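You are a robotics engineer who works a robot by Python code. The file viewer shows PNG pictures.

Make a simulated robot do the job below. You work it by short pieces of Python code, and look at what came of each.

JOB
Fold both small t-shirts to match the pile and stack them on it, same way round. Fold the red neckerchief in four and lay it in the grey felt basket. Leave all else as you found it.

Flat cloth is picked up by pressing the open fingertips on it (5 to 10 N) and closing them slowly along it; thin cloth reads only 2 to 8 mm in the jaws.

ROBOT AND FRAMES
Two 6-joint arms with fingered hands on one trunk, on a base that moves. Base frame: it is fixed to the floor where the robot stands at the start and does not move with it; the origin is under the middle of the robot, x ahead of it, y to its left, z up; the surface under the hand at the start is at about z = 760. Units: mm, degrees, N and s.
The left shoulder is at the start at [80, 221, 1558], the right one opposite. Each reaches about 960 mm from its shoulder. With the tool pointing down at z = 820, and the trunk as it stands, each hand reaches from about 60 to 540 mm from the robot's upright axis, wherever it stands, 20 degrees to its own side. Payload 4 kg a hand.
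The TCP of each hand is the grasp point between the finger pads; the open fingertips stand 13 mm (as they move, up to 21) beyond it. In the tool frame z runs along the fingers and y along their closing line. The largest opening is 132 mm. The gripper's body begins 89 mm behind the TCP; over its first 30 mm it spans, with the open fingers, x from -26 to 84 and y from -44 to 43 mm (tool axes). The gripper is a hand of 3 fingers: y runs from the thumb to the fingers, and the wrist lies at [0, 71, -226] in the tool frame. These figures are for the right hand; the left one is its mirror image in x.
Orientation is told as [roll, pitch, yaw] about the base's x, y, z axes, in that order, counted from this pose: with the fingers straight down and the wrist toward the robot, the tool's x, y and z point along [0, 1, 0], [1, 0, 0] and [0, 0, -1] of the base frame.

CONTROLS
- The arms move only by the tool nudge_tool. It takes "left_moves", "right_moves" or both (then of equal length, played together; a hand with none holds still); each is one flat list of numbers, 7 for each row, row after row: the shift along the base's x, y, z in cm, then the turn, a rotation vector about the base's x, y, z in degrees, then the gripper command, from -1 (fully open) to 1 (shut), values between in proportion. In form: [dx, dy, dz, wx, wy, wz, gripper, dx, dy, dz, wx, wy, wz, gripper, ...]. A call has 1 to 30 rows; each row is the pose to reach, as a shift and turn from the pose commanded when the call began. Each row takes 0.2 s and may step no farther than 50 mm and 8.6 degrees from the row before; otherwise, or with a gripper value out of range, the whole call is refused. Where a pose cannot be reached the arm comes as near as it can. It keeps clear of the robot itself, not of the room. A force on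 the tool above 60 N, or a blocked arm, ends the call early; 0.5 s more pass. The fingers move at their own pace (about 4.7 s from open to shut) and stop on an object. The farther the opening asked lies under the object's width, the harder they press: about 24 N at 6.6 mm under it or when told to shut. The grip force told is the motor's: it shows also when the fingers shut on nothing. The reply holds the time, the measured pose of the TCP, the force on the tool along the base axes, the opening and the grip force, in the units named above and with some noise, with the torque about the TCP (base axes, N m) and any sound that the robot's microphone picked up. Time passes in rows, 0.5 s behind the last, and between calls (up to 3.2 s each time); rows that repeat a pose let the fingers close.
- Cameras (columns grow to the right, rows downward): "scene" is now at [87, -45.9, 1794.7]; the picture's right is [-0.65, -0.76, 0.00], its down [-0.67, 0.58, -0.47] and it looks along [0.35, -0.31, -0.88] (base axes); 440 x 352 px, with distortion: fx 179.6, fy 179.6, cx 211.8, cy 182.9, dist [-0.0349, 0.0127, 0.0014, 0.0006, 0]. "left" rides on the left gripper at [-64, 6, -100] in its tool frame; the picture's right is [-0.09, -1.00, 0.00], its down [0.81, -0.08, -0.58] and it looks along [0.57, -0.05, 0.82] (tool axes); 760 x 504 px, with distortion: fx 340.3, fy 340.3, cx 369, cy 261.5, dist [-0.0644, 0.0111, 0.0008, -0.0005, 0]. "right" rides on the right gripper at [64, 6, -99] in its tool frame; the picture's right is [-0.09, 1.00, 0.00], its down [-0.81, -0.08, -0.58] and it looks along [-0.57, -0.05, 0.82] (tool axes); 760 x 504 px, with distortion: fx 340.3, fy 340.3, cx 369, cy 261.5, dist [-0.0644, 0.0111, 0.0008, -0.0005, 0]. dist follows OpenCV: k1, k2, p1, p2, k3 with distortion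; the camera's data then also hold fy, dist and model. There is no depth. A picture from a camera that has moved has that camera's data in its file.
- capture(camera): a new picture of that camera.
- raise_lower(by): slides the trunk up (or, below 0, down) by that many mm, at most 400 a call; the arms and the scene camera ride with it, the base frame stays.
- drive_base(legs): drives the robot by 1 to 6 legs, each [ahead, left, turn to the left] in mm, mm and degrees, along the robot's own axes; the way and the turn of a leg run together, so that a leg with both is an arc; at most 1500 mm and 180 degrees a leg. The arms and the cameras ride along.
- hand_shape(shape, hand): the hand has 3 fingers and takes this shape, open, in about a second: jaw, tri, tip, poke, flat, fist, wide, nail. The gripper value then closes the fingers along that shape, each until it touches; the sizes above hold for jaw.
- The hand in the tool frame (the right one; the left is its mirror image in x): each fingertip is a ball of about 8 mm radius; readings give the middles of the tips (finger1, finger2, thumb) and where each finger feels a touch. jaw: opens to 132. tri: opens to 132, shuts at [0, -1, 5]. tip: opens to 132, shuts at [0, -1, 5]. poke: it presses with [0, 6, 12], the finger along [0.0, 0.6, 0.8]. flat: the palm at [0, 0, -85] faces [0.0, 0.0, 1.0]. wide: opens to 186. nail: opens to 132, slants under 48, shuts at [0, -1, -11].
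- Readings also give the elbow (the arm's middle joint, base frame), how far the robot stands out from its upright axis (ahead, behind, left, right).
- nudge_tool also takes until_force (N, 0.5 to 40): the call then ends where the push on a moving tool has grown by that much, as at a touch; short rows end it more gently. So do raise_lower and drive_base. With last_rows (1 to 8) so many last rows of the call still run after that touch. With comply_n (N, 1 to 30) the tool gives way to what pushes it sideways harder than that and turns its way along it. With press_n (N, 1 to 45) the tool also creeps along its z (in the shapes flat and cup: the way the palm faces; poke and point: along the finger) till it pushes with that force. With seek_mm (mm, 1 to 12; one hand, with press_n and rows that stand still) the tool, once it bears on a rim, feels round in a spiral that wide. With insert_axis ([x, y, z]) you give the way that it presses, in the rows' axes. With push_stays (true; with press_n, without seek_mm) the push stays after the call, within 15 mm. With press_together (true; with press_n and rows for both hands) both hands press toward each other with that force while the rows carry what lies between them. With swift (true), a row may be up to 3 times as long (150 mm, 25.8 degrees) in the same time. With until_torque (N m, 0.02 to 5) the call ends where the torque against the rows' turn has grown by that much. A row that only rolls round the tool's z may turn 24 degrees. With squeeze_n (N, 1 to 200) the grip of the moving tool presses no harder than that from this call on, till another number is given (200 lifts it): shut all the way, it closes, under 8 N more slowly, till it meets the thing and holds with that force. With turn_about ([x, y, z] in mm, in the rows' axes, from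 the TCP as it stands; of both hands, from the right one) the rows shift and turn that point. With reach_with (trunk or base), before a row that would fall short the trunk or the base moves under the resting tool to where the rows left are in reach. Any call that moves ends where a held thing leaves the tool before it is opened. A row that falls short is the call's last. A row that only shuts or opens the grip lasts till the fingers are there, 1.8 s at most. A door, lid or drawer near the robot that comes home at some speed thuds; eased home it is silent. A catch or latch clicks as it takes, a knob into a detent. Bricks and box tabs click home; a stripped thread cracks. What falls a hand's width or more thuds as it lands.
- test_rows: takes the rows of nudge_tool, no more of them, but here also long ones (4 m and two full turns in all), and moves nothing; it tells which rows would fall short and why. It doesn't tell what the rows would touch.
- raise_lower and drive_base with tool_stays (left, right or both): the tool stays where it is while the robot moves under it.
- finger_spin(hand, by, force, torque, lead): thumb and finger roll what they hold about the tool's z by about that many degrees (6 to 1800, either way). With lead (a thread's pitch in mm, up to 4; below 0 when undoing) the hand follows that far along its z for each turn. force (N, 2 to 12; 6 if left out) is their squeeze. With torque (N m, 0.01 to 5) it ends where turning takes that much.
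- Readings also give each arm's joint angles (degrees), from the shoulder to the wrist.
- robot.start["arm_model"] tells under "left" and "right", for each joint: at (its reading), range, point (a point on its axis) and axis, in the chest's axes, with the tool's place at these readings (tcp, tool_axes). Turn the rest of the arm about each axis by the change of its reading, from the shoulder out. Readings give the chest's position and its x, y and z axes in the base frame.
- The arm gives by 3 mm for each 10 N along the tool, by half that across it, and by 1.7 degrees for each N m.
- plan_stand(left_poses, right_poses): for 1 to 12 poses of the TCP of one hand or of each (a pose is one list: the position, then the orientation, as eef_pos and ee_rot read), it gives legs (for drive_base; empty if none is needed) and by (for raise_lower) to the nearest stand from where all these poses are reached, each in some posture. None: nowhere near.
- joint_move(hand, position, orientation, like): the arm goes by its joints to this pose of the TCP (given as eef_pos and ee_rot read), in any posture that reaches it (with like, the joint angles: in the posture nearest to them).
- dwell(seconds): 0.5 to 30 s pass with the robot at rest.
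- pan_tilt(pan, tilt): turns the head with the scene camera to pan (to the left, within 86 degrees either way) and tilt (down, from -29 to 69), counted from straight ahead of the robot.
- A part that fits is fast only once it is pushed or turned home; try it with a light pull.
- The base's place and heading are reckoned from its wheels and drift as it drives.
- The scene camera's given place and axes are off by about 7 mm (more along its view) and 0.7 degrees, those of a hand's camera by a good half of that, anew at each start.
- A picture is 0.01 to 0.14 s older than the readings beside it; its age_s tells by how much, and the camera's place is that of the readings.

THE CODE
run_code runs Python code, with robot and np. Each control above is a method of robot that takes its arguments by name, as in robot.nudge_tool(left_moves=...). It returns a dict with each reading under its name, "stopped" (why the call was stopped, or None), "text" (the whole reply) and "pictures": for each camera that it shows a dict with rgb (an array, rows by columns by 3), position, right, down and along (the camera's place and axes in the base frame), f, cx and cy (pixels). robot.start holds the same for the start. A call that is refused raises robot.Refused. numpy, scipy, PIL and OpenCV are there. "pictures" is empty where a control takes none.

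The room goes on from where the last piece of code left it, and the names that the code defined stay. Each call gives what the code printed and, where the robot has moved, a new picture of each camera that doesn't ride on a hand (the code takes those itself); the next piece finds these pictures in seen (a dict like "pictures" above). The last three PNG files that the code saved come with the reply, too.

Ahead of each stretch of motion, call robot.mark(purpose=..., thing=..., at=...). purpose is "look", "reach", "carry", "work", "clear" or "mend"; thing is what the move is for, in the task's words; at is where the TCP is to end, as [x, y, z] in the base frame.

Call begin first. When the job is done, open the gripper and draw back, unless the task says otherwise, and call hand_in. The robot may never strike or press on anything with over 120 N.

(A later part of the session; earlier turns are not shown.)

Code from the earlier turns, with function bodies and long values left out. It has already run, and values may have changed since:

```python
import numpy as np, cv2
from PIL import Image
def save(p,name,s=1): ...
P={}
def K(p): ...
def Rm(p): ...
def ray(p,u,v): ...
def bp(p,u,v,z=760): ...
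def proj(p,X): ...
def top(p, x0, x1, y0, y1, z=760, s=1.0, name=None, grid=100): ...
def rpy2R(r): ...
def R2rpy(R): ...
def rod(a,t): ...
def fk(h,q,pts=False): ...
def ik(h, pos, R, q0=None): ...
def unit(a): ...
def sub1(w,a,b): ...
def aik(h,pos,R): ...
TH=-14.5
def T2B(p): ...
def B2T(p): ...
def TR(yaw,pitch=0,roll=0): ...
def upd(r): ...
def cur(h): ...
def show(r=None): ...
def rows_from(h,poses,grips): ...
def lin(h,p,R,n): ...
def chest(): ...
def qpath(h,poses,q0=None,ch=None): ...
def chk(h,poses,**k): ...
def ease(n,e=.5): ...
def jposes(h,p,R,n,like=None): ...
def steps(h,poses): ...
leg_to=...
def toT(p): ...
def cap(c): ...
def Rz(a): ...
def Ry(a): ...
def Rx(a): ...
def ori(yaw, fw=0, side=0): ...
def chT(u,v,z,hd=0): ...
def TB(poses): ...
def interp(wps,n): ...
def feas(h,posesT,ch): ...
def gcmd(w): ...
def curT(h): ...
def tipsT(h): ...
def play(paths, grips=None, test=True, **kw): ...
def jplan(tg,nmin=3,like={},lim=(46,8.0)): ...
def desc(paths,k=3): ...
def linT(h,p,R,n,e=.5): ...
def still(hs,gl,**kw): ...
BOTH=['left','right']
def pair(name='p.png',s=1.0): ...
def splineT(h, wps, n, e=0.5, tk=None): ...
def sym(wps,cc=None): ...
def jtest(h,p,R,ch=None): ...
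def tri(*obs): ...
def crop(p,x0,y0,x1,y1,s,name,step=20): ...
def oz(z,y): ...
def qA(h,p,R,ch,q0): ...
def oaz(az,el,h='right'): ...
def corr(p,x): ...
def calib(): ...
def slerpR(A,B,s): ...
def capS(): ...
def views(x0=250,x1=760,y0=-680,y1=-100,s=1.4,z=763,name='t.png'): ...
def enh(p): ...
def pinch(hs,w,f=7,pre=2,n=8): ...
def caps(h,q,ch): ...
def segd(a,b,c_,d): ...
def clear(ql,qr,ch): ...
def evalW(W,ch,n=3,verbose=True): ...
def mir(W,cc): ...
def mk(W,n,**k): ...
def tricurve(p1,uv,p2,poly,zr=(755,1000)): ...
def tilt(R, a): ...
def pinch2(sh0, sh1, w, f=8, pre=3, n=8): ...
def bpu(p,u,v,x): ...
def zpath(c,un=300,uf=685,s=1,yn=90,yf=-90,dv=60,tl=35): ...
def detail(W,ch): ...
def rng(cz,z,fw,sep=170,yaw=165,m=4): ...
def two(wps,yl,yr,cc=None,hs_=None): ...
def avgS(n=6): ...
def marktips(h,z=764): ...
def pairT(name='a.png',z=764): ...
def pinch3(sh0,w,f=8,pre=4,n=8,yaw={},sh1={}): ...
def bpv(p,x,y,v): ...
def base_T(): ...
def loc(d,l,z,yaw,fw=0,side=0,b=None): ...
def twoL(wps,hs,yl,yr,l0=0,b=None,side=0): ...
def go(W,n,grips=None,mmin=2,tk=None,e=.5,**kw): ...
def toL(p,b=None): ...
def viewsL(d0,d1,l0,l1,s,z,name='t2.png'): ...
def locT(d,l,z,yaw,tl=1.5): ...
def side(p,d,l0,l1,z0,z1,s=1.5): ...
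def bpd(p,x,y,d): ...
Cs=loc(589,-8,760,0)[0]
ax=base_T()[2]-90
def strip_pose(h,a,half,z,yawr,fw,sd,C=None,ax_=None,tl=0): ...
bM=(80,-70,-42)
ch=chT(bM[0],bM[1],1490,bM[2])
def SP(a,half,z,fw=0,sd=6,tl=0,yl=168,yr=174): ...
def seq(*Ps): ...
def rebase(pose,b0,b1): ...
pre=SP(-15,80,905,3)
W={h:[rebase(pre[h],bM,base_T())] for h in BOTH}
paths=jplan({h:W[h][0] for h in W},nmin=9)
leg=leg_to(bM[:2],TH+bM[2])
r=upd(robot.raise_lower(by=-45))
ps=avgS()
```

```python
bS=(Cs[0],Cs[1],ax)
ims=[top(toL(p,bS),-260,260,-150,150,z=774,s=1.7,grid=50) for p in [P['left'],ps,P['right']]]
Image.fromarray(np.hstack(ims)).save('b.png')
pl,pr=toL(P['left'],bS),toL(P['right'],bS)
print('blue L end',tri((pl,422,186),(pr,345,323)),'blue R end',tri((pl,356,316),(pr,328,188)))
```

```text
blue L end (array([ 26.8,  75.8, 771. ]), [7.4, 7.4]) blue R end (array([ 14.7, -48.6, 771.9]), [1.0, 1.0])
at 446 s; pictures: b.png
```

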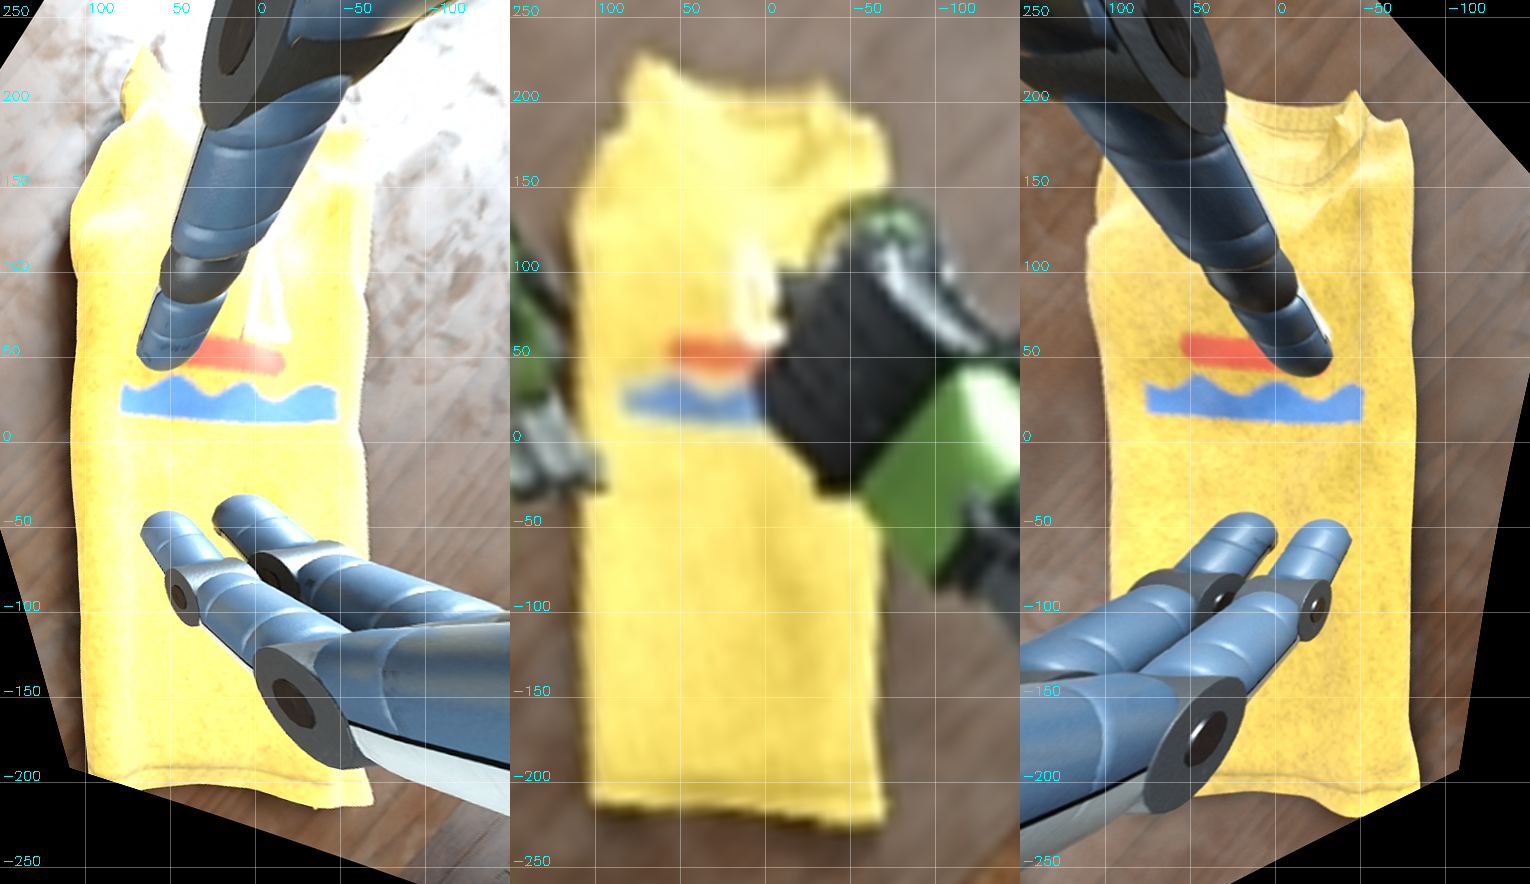

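```python
Cs=loc(-2,12.5,760,0,b=bS)[0]
W=seq(SP(0,70,792,0,6,tl=2.5))
print(evalW(seq(SP(0,70,792,0,6,tl=2.5),SP(0,70,768,0,6,tl=2.5)),chest()))
r=go(W,6); pairT(z=768)
```

```text
({'left': 9, 'right': 51}, 26)
left min margin 9 max step 4 end q [  -7.    2.    0.   77.   -4.  -44. -163.]
right min margin 50 max step 4 end q [ -32.   10.    0.   68.  -28.  -50. -121.]
  rows 6 steps [14.4  1.1]
t 448.0 stopped None chestT [  85.  -64. 1490.] base [62.8, -78.7, -56.2]
  left T [ 573.9 -290.1  792.8] rpy [  6.1  -3.7 143.5] F [0.2 0.1 0.2] w 43.2 gf 0.0 q [  -7    2    0   79   -4  -44 -164]
  right T [ 469.4 -383.3  792.4] rpy [ -5.8  -3.  126.1] F [-0.1 -0.4  0.1] w 42.9 gf 0.0 q [ -33    9    0   70  -28  -51 -120]
at 448 s; pictures: scene, a.png
```

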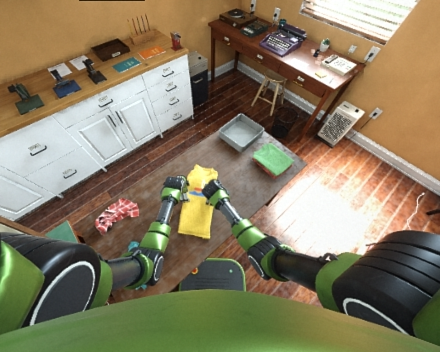

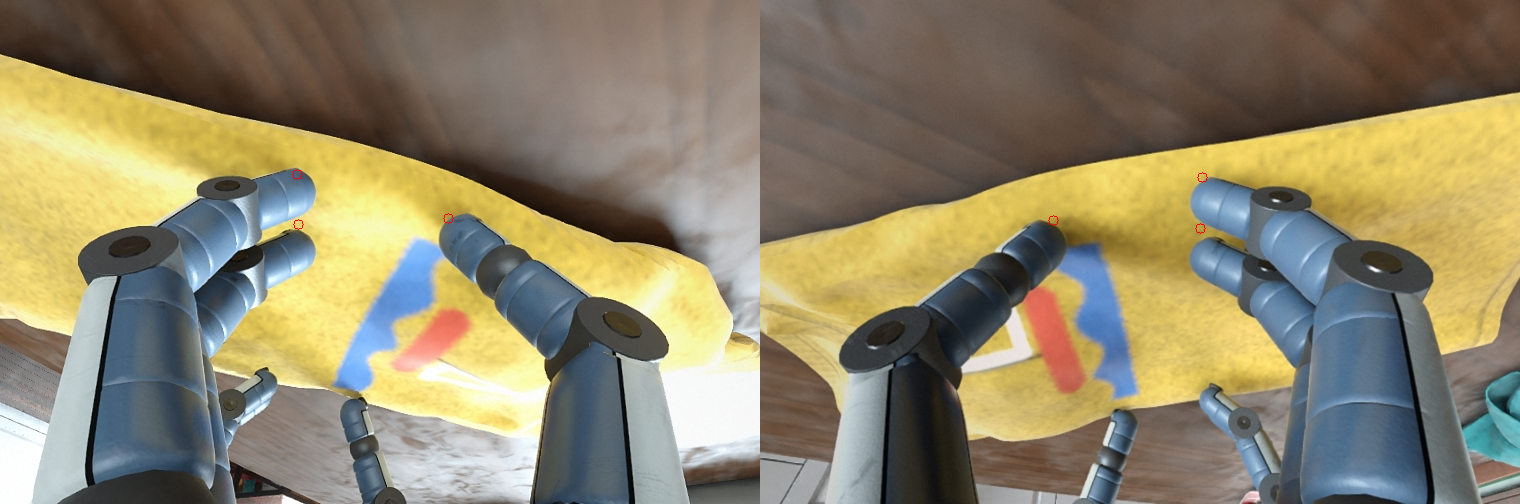

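```python
lv=Rz(ax)@np.array([0,1.,0])
pinch3({'left':lv*4,'right':-lv*5},44,f=9,pre=6)
pair('a.png'); ps=avgS(); top(toL(ps,(Cs[0],Cs[1],ax)),-260,260,-180,180,z=774,s=1.7,grid=50,name='b.png')
```

```text
t 454.0 stopped None chestT [  83.  -62. 1490.] base [62.8, -78.7, -56.2]
  left T [ 574.5 -288.7  773.4] rpy [  6.1  -3.6 143.4] F [-1.2  0.5  8.8] w 13.2 gf 23.8 q [  -6    3    0   74   -4  -40 -164]
  right T [ 467.5 -383.9  773.5] rpy [ -5.9  -2.9 126.1] F [-0.9  1.2  8.2] w 10.6 gf 24.4 q [ -32   10    0   64  -30  -47 -118]
left [[-11.5, 9.4, 1.8], [11.9, 9.6, 3.0], [-0.1, -7.2, -0.5]]
right [[11.6, 8.0, 2.1], [-11.6, 8.4, 3.1], [-0.1, -5.4, 0.5]]
at 454 s; pictures: scene, a.png, b.png
```

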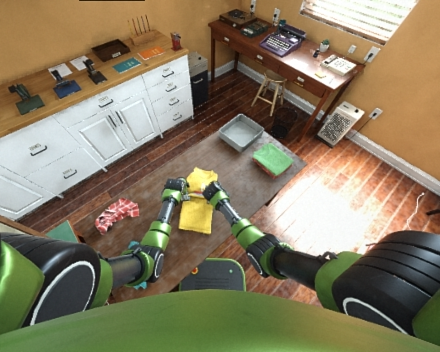

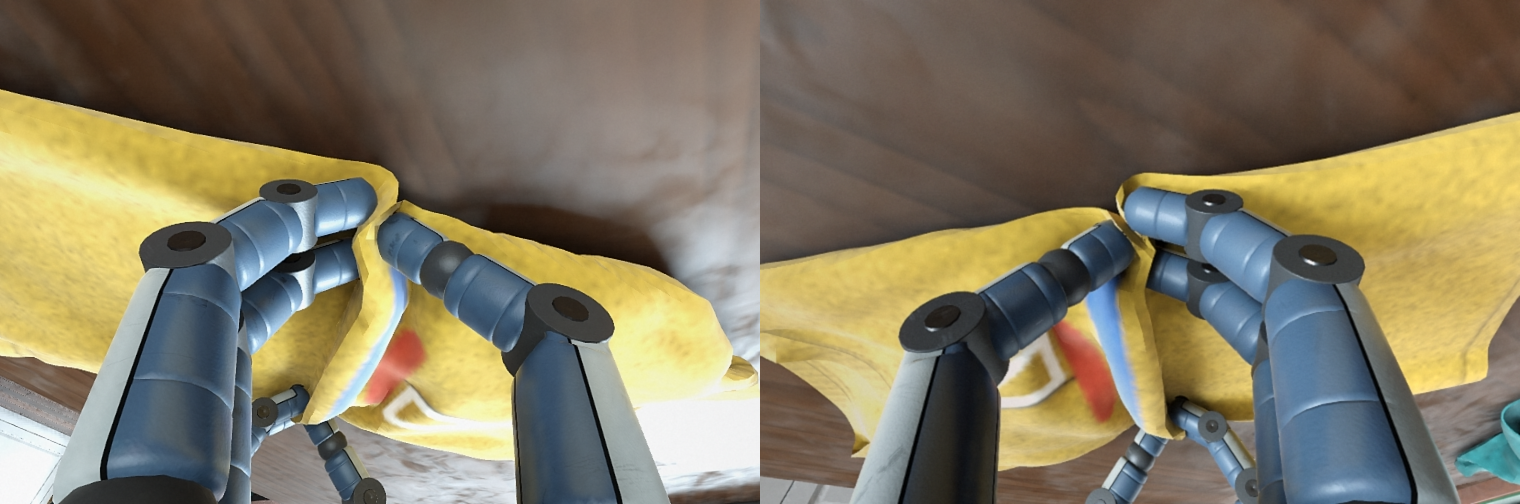

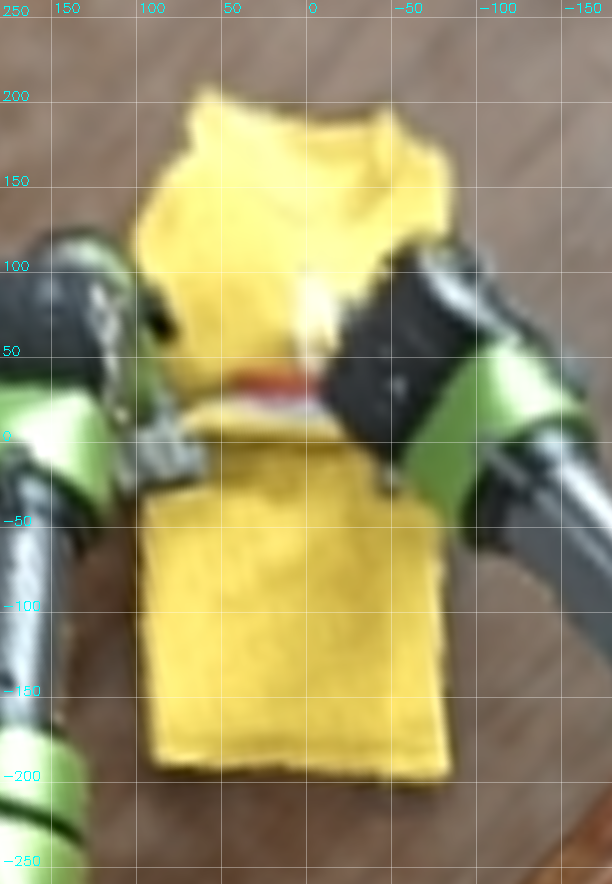

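```python
b=base_T()
WL=twoL([(560,1040,20)],72,-170,170,side=8)
W={h:[SP(0,72,860,2,6)[h],SP(5,72,960,10,7)[h],WL[h][0]] for h in BOTH}
print(evalW(W,chest()))
bP=(-60,-866,0); ch=chT(bP[0],bP[1],1490,0)
print(evalW(twoL([(625,1025,22),(560,975,28),(460,885,40),(393,832,45),(345,875,42)],72,-170,170,side=8,b=bP),ch))
robot.mark(purpose='work',thing='yellow t-shirt (lift by the middle to fold it in half)',at=T2B(WL['right'][0][0]).tolist())
r=go(W,14)
pair('a.png'); ps=avgS(); crop(ps,160,120,280,230,8,'s.png')
```

```text
({'left': 9, 'right': 30}, 22)
({'left': 31, 'right': 31}, 21)
left min margin 8 max step 5 end q [ -22.    0.    0.  115.  -24.  -61. -141.]
right min margin 30 max step 5 end q [ -22.    0.    0.  115.  -24.  -61. -142.]
  rows 14 steps [28.7  2.4]
t 457.4 stopped None chestT [  84.  -64. 1490.] base [62.8, -78.7, -56.2]
  left T [ 546.1 -379.  1036.4] rpy [ 11.8  17.7 151.7] F [-1.2 -0.1 -2.1] w 10.6 gf 23.5 q [ -22   -1    0  116  -24  -61 -141]
  right T [ 449.9 -487.6 1036.2] rpy [-11.7  17.8 125. ] F [-1.4 -0.6 -1.2] w 9.6 gf 24.0 q [ -22   -1    0  116  -24  -61 -141]
at 458 s; pictures: scene, a.png, s.png
```

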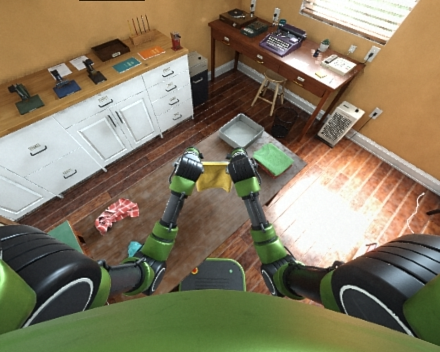

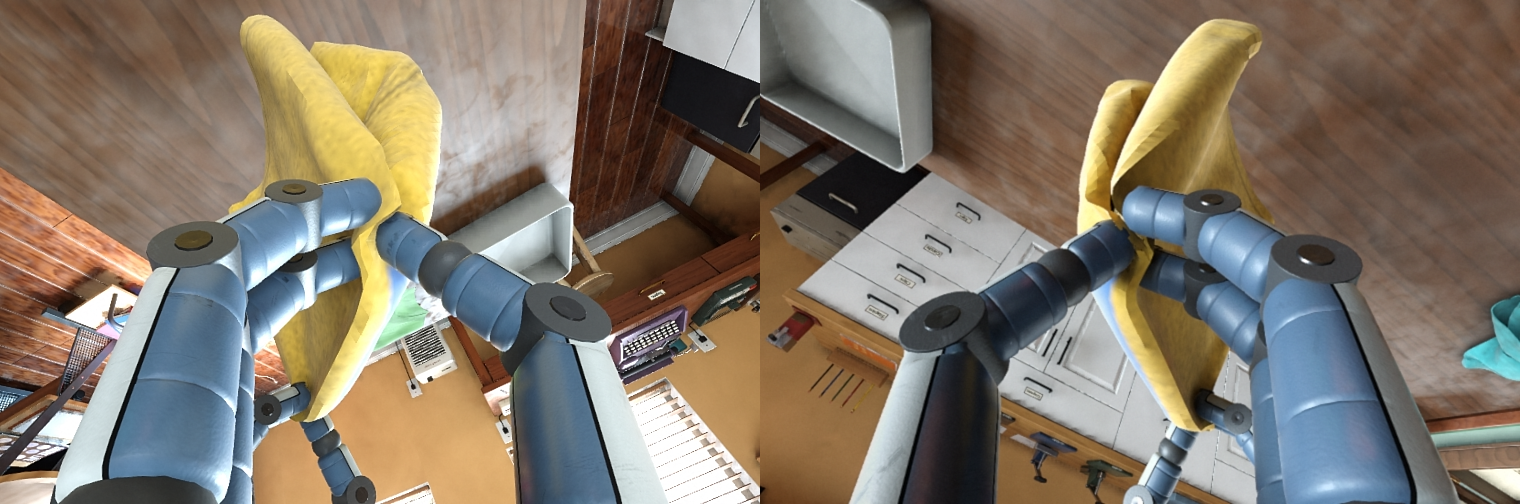

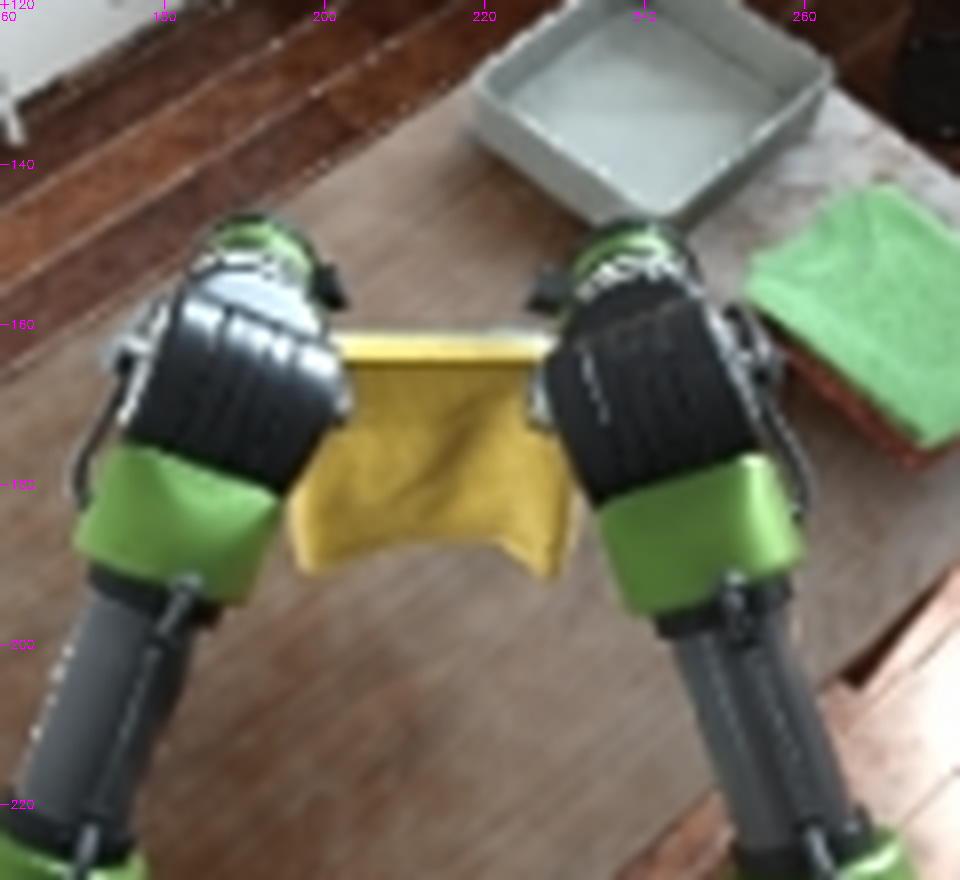

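```python
robot.mark(purpose='carry',thing='yellow t-shirt (to the pile)',at=T2B([333,-938,832]).tolist())
leg=leg_to(bP[:2],TH); print(leg)
r=upd(robot.drive_base(legs=[leg])); show(r); print(base_T())
pair('a.png'); ps=avgS(); save(ps,'s.png',2.5)
top(ps,250,900,-1100,-650,z=800,s=1.7,grid=50,name='b.png')
```

```text
[158.88646401977218, -820.7852925234977, 41.7]
t 462.2 stopped None chestT [ -57. -871. 1490.] base [-276.1, -821.9, -14.5]
  left T [ 496.7 -796.4 1036.3] rpy [  11.7   17.7 -166.5] F [-0.7 -1.8 -1.7] w 10.2 gf 23.7 q [ -22   -1    0  116  -24  -61 -141]
  right T [ 497.6 -941.6 1035.1] rpy [-12.1  17.7 166.7] F [-0.8 -1.  -0.5] w 9.6 gf 23.7 q [ -22   -1    0  116  -24  -61 -141]
(np.float64(-61.51823817605018), np.float64(-864.850464746198), 0.0)
at 463 s; pictures: scene, a.png, s.png, b.png
```

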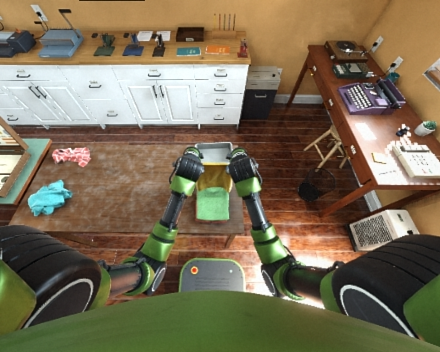

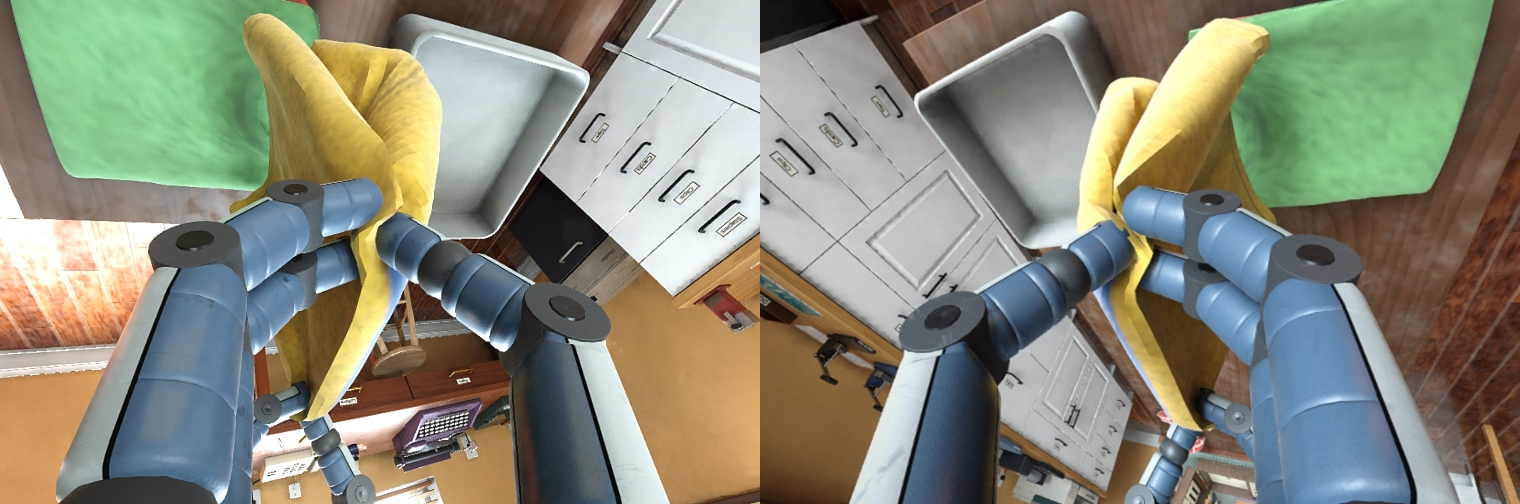

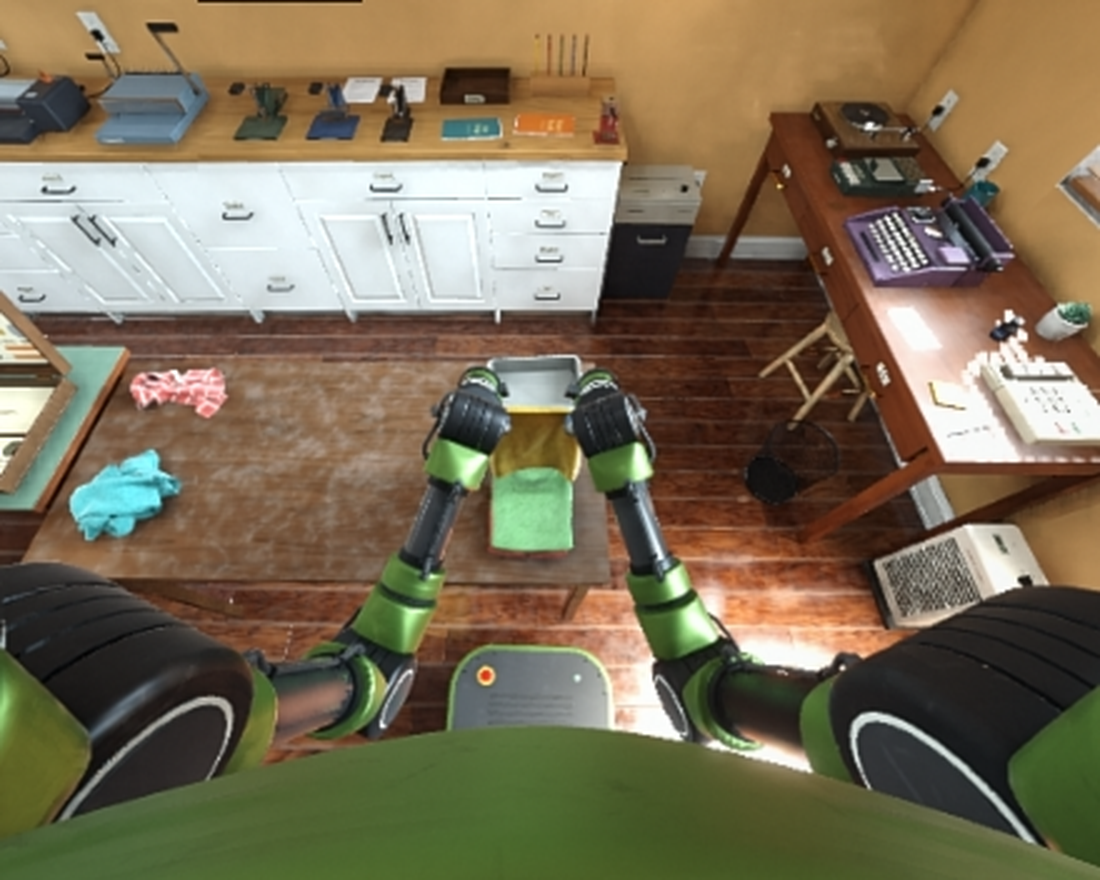

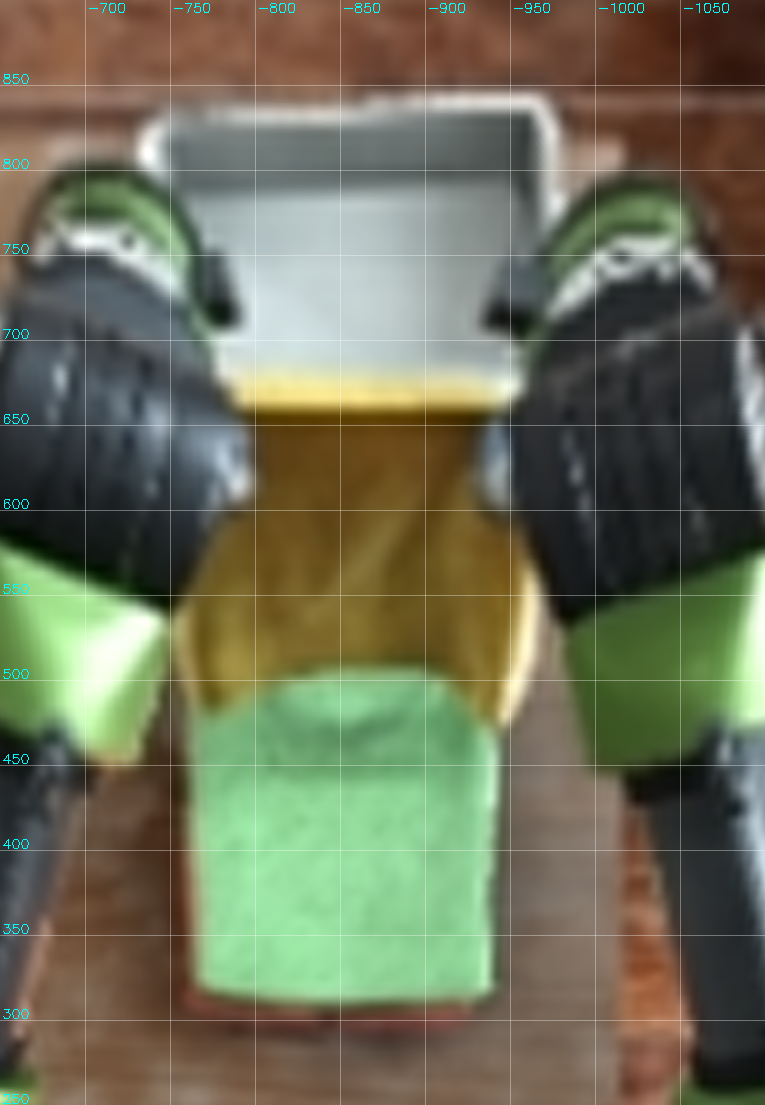

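```python
ims=[top(p,270,620,-1000,-700,z=800,s=1.7,grid=50) for p in [P['left'],ps,P['right']]]
Image.fromarray(np.hstack(ims)).save('b.png')
for nm,a,b_ in [('near right corner',(P['left'],69,175),(ps,228.6,219.0)),('near left corner',(P['right'],669,190),(ps,197.2,218.6))]:
    print(nm,tri(a,b_))
crop(ps,185,180,240,230,16,'s.png')
print('basket near-left rim',tri((P['left'],420,30),(P['right'],268,243)), 'far-left',tri((P['left'],588,75),(P['right'],330,250)))
```

```text
near right corner (array([ 319.6, -941.6,  790.8]), [3.1, 3.1])
near left corner (array([ 317.8, -772.2,  790.6]), [1.9, 1.9])
basket near-left rim (array([ 641.1, -787.5,  870.7]), [73.8, 73.8]) far-left (array([ 702.6, -740.2,  859.5]), [33.4, 33.4])
at 463 s; pictures: b.png, s.png
```

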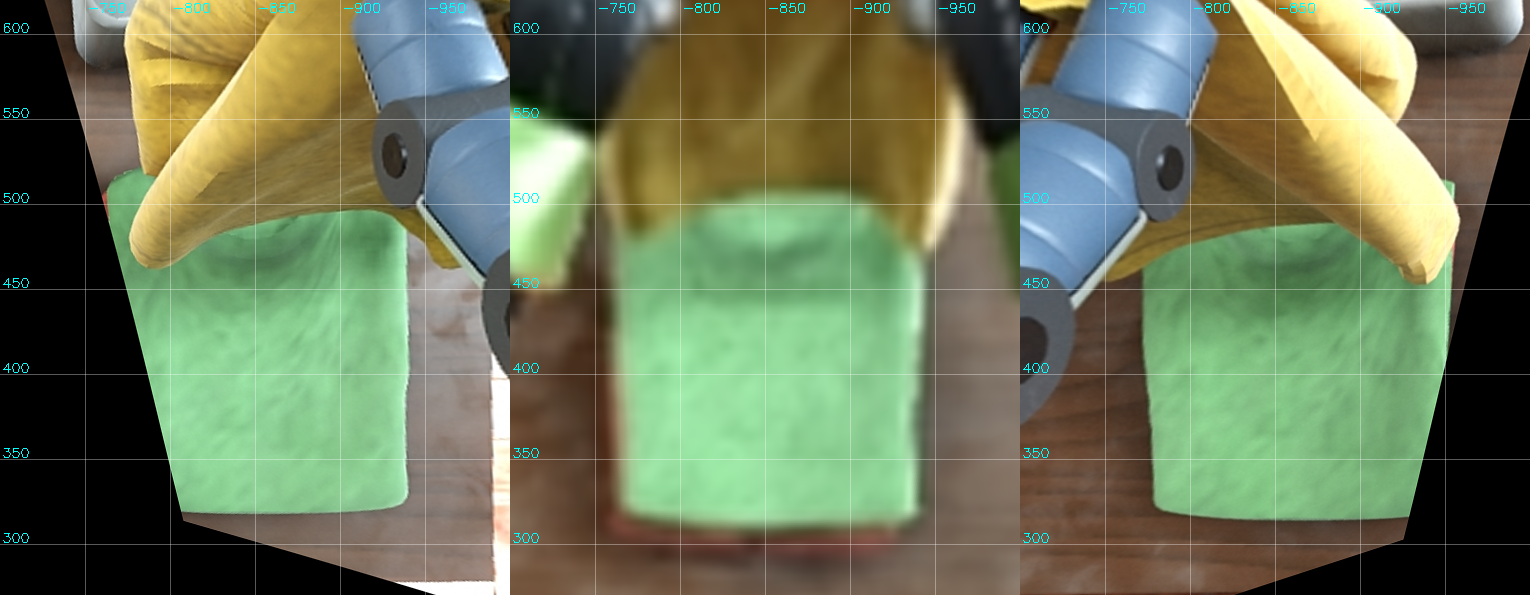

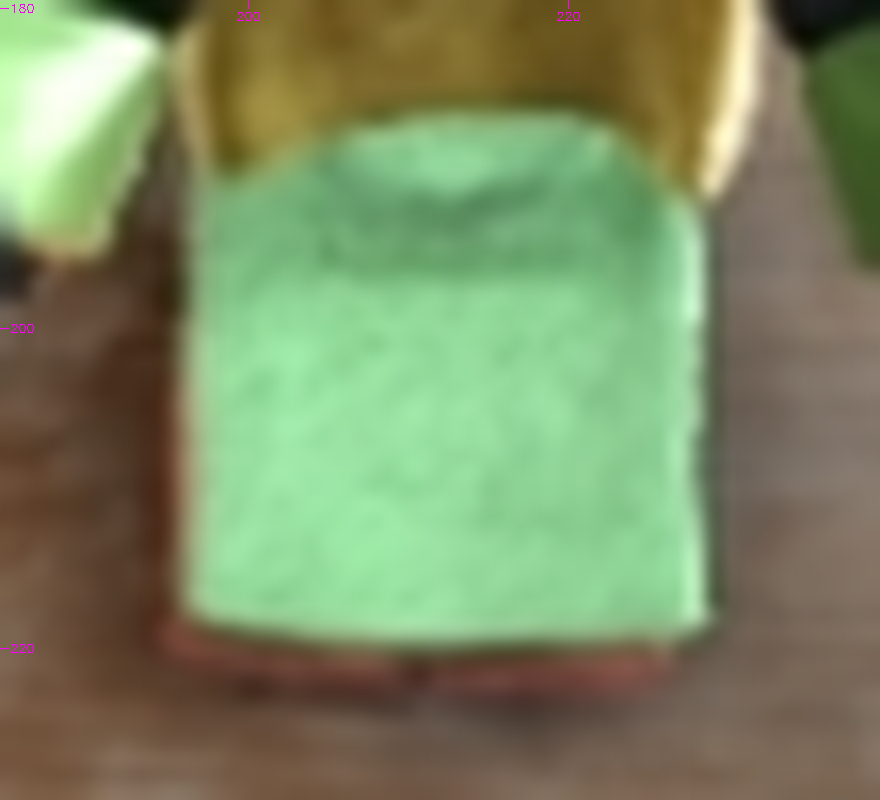

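```python
print(tri((P['left'],252,30),(ps,198.5,190.3)),tri((P['right'],490,45),(ps,228.5,191.5)))
print(tri((P['left'],252,30),(P['right'],512,222)),tri((P['right'],490,45),(P['left'],232,203)))
b=base_T(); l0=-857-b[1]; D=lambda u:u-b[0]
W=twoL([(D(552),1030,30),(D(545),1000,36),(D(500),988,42),(D(440),930,46),(D(385),872,47),(D(338),830,47)],72,-170,170,l0=l0,side=8)
print(evalW(W,chest())); paths=mk(W,20)
```

```text
(array([ 464.3, -778.2,  843. ]), [2.8, 2.8]) (array([ 465. , -940.9,  824.2]), [1.2, 1.2])
(array([ 462. , -781.8,  837.3]), [4.5, 4.5]) (array([ 464.5, -939.7,  823.1]), [1.3, 1.3])
({'left': 37, 'right': 41}, 18)
left min margin 31 max step 10 end q [ -51.  -23.    0.   84. -103.  -59.  -44.]
right min margin 32 max step 9 end q [ -56.  -20.    0.   83. -100.  -63.  -46.]
  rows 20 steps [26.6  3. ]
at 463 s; pictures: none, as the robot has not moved
```

```python
robot.mark(purpose='carry',thing='yellow t-shirt (lay it on the pile)',at=T2B([338,-929,830]).tolist())
W=twoL([(D(550),1028,28),(D(547),1000,35),(D(503),984,42),(D(440),926,46)],72,-170,170,l0=l0,side=8)
r=go(W,13)
pair('a.png'); ps=avgS(); top(ps,250,750,-1080,-630,z=810,s=1.7,grid=50,name='b.png')
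```

```text
left min margin 31 max step 10 end q [-32. -18.   0. 100. -93. -38. -67.]
right min margin 31 max step 9 end q [-37. -16.   0.  98. -91. -42. -69.]
  rows 13 steps [23.6  3.7]
t 466.1 stopped None chestT [ -60. -867. 1490.] base [-276.0, -821.4, -14.5]
  left T [ 439.2 -783.3  926.7] rpy [  20.8   42.8 -158.5] F [-1.1 -1.4 -1.8] w 10.2 gf 24.1 q [-33 -19   0 100 -93 -38 -67]
  right T [ 439.  -926.7  926.8] rpy [-20.7  42.5 158.6] F [-1.  -3.5 -0.5] w 8.9 gf 23.6 q [-37 -17   0  99 -91 -43 -69]
at 466 s; pictures: scene, a.png, b.png
```

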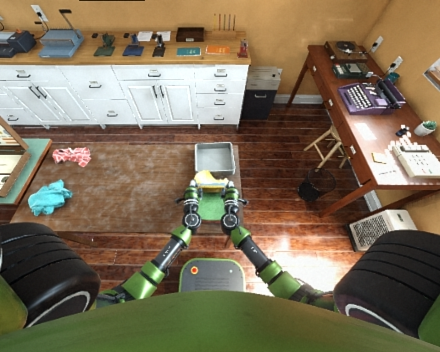

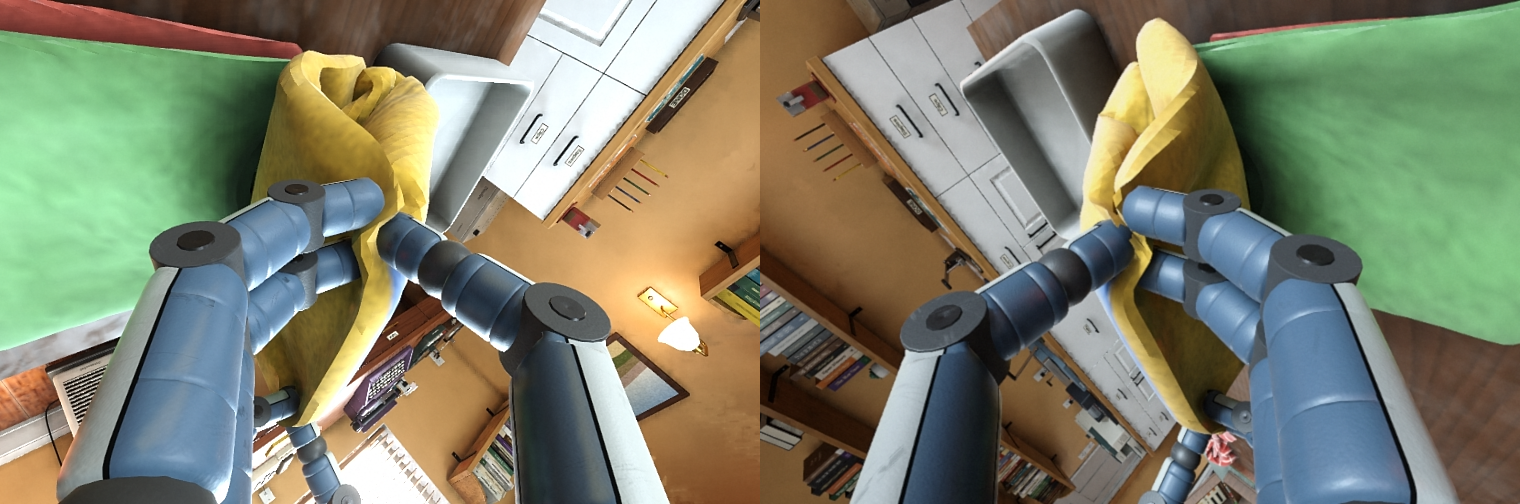

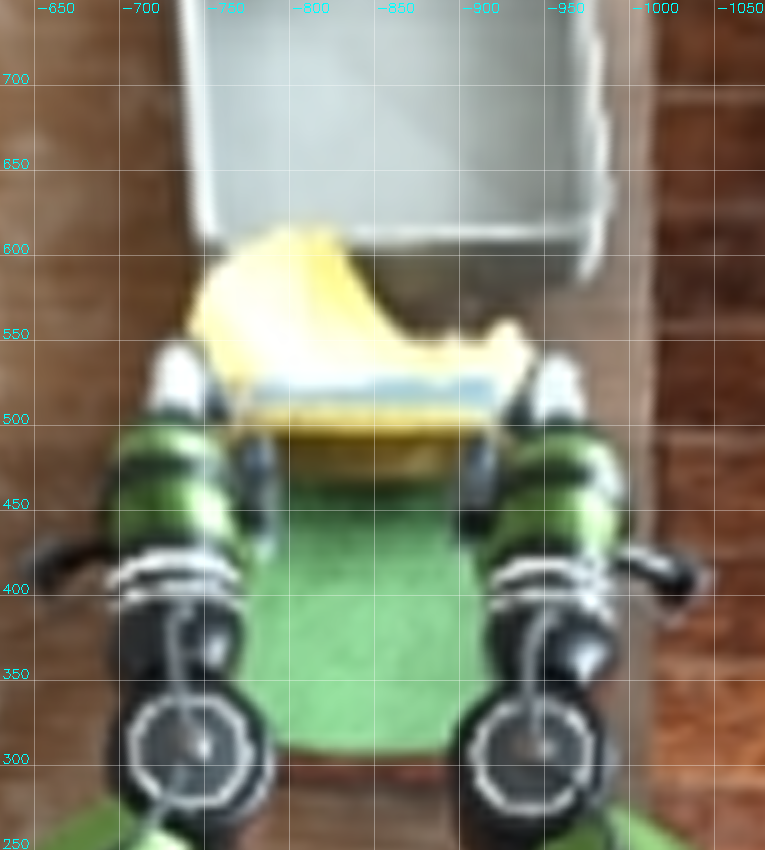

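```python
W=twoL([(D(383),874,47),(D(334),832,47)],72,-170,170,l0=l0,side=8)
r=go(W,9)
pair('a.png'); ps=avgS(); top(ps,250,750,-1080,-630,z=820,s=1.7,grid=50,name='b.png')
```

```text
left min margin 43 max step 3 end q [ -52.  -23.    0.   85. -102.  -60.  -45.]
right min margin 45 max step 3 end q [-56. -21.   0.  83. -99. -63. -46.]
  rows 9 steps [19.6  0.3]
t 469.3 stopped None chestT [ -60. -867. 1490.] base [-276.0, -821.4, -14.5]
  left T [ 333.9 -785.   831.5] rpy [  21.2   43.5 -157.8] F [-0.7 -1.6 -2.5] w 10.2 gf 24.8 q [ -53  -23    0   85 -102  -61  -45]
  right T [ 333.7 -929.3  831.9] rpy [-21.2  43.6 158.1] F [-1.4 -3.1 -0.6] w 8.6 gf 24.0 q [-57 -21   0  84 -99 -64 -46]
at 469 s; pictures: scene, a.png, b.png
```

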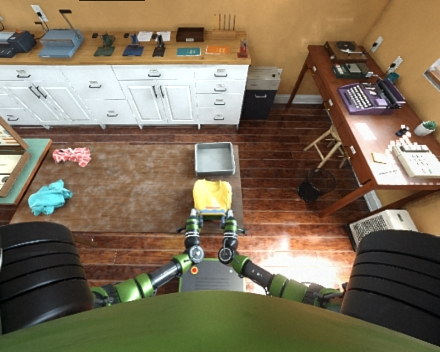

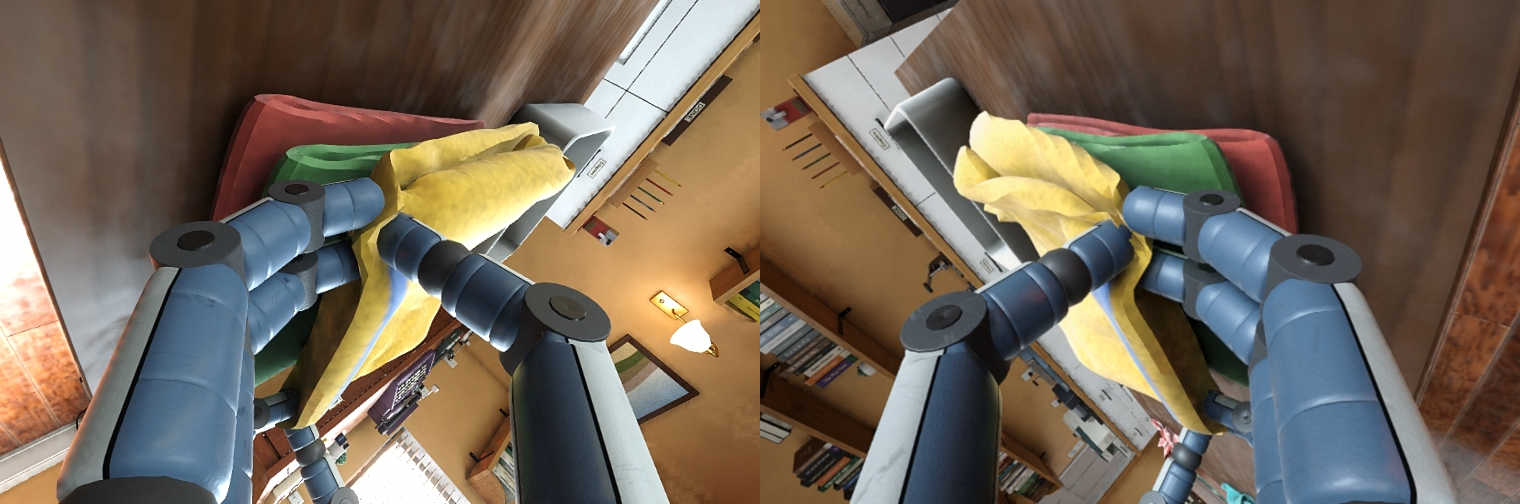

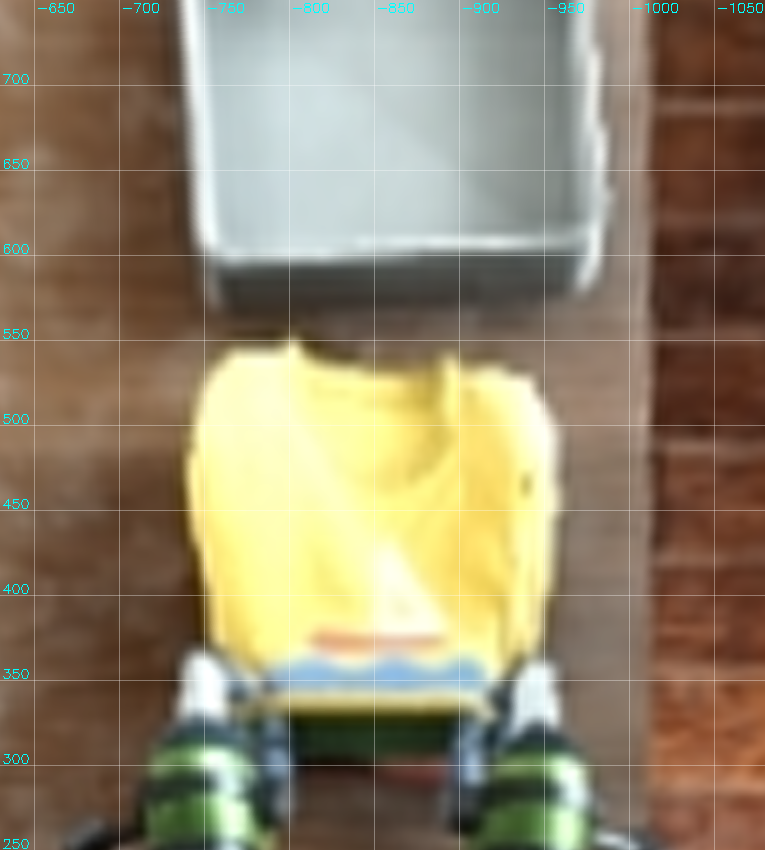

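```python
robot.mark(purpose='clear',thing='yellow t-shirt (let go on the pile)',at=T2B([285,-945,885]).tolist())
W=twoL([(D(331),835,47)]*3+[(D(314),848,46),(D(295),868,43),(D(285),890,40)],[72,72,72,75,80,88],-170,170,l0=l0,side=8)
print(evalW(W,chest()))
r=play({h:TB(W[h]) for h in W},{h:[gcmd(x) for x in [18,27,34,40,44,44]] for h in BOTH}); show(r)
pair('a.png'); ps=avgS(); top(ps,250,750,-1080,-630,z=825,s=1.7,grid=50,name='b.png')
```

```text
({'left': 32, 'right': 35}, 21)
t 471.8 stopped None chestT [ -61. -868. 1490.] base [-276.0, -821.4, -14.5]
  left T [ 284.1 -768.6  890.6] rpy [  18.    37.1 -161.3] F [-0.5 -1.5 -2.9] w 43.6 gf 0.1 q [-60 -34   0 107 -86 -63 -61]
  right T [ 284.5 -943.8  890.8] rpy [-18.   37.2 160.8] F [-1.5 -2.8 -0.8] w 43.6 gf 0.0 q [-64 -31   0 105 -84 -68 -62]
at 472 s; pictures: scene, a.png, b.png
```

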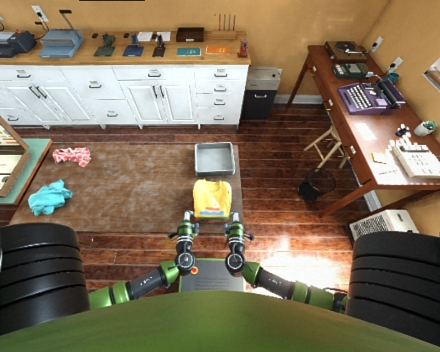

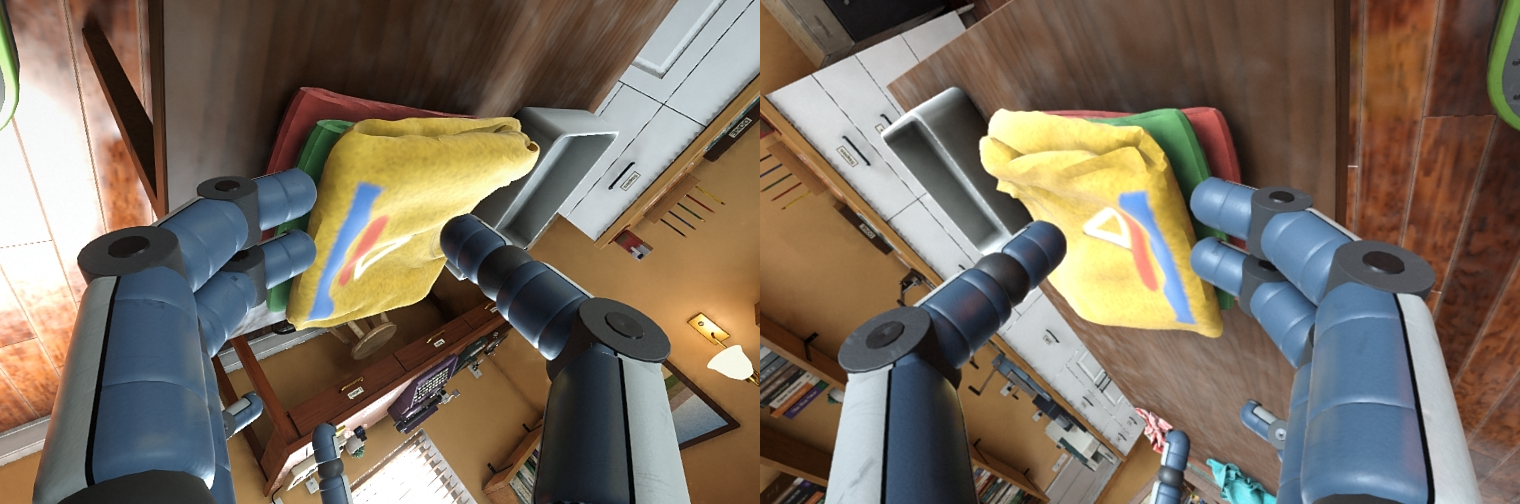

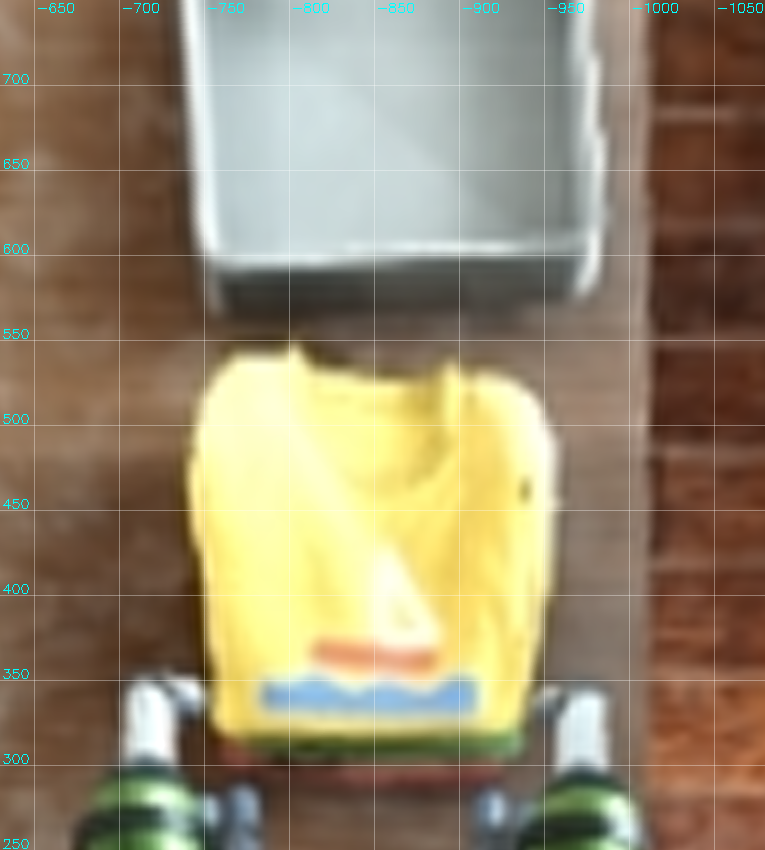

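```python
crop(P['left'],270,90,570,345,4,'a.png'); crop(P['right'],200,90,500,345,4,'b.png'); crop(ps,185,172,240,225,18,'s.png')
```

```text
at 472 s; pictures: a.png, b.png, s.png
```

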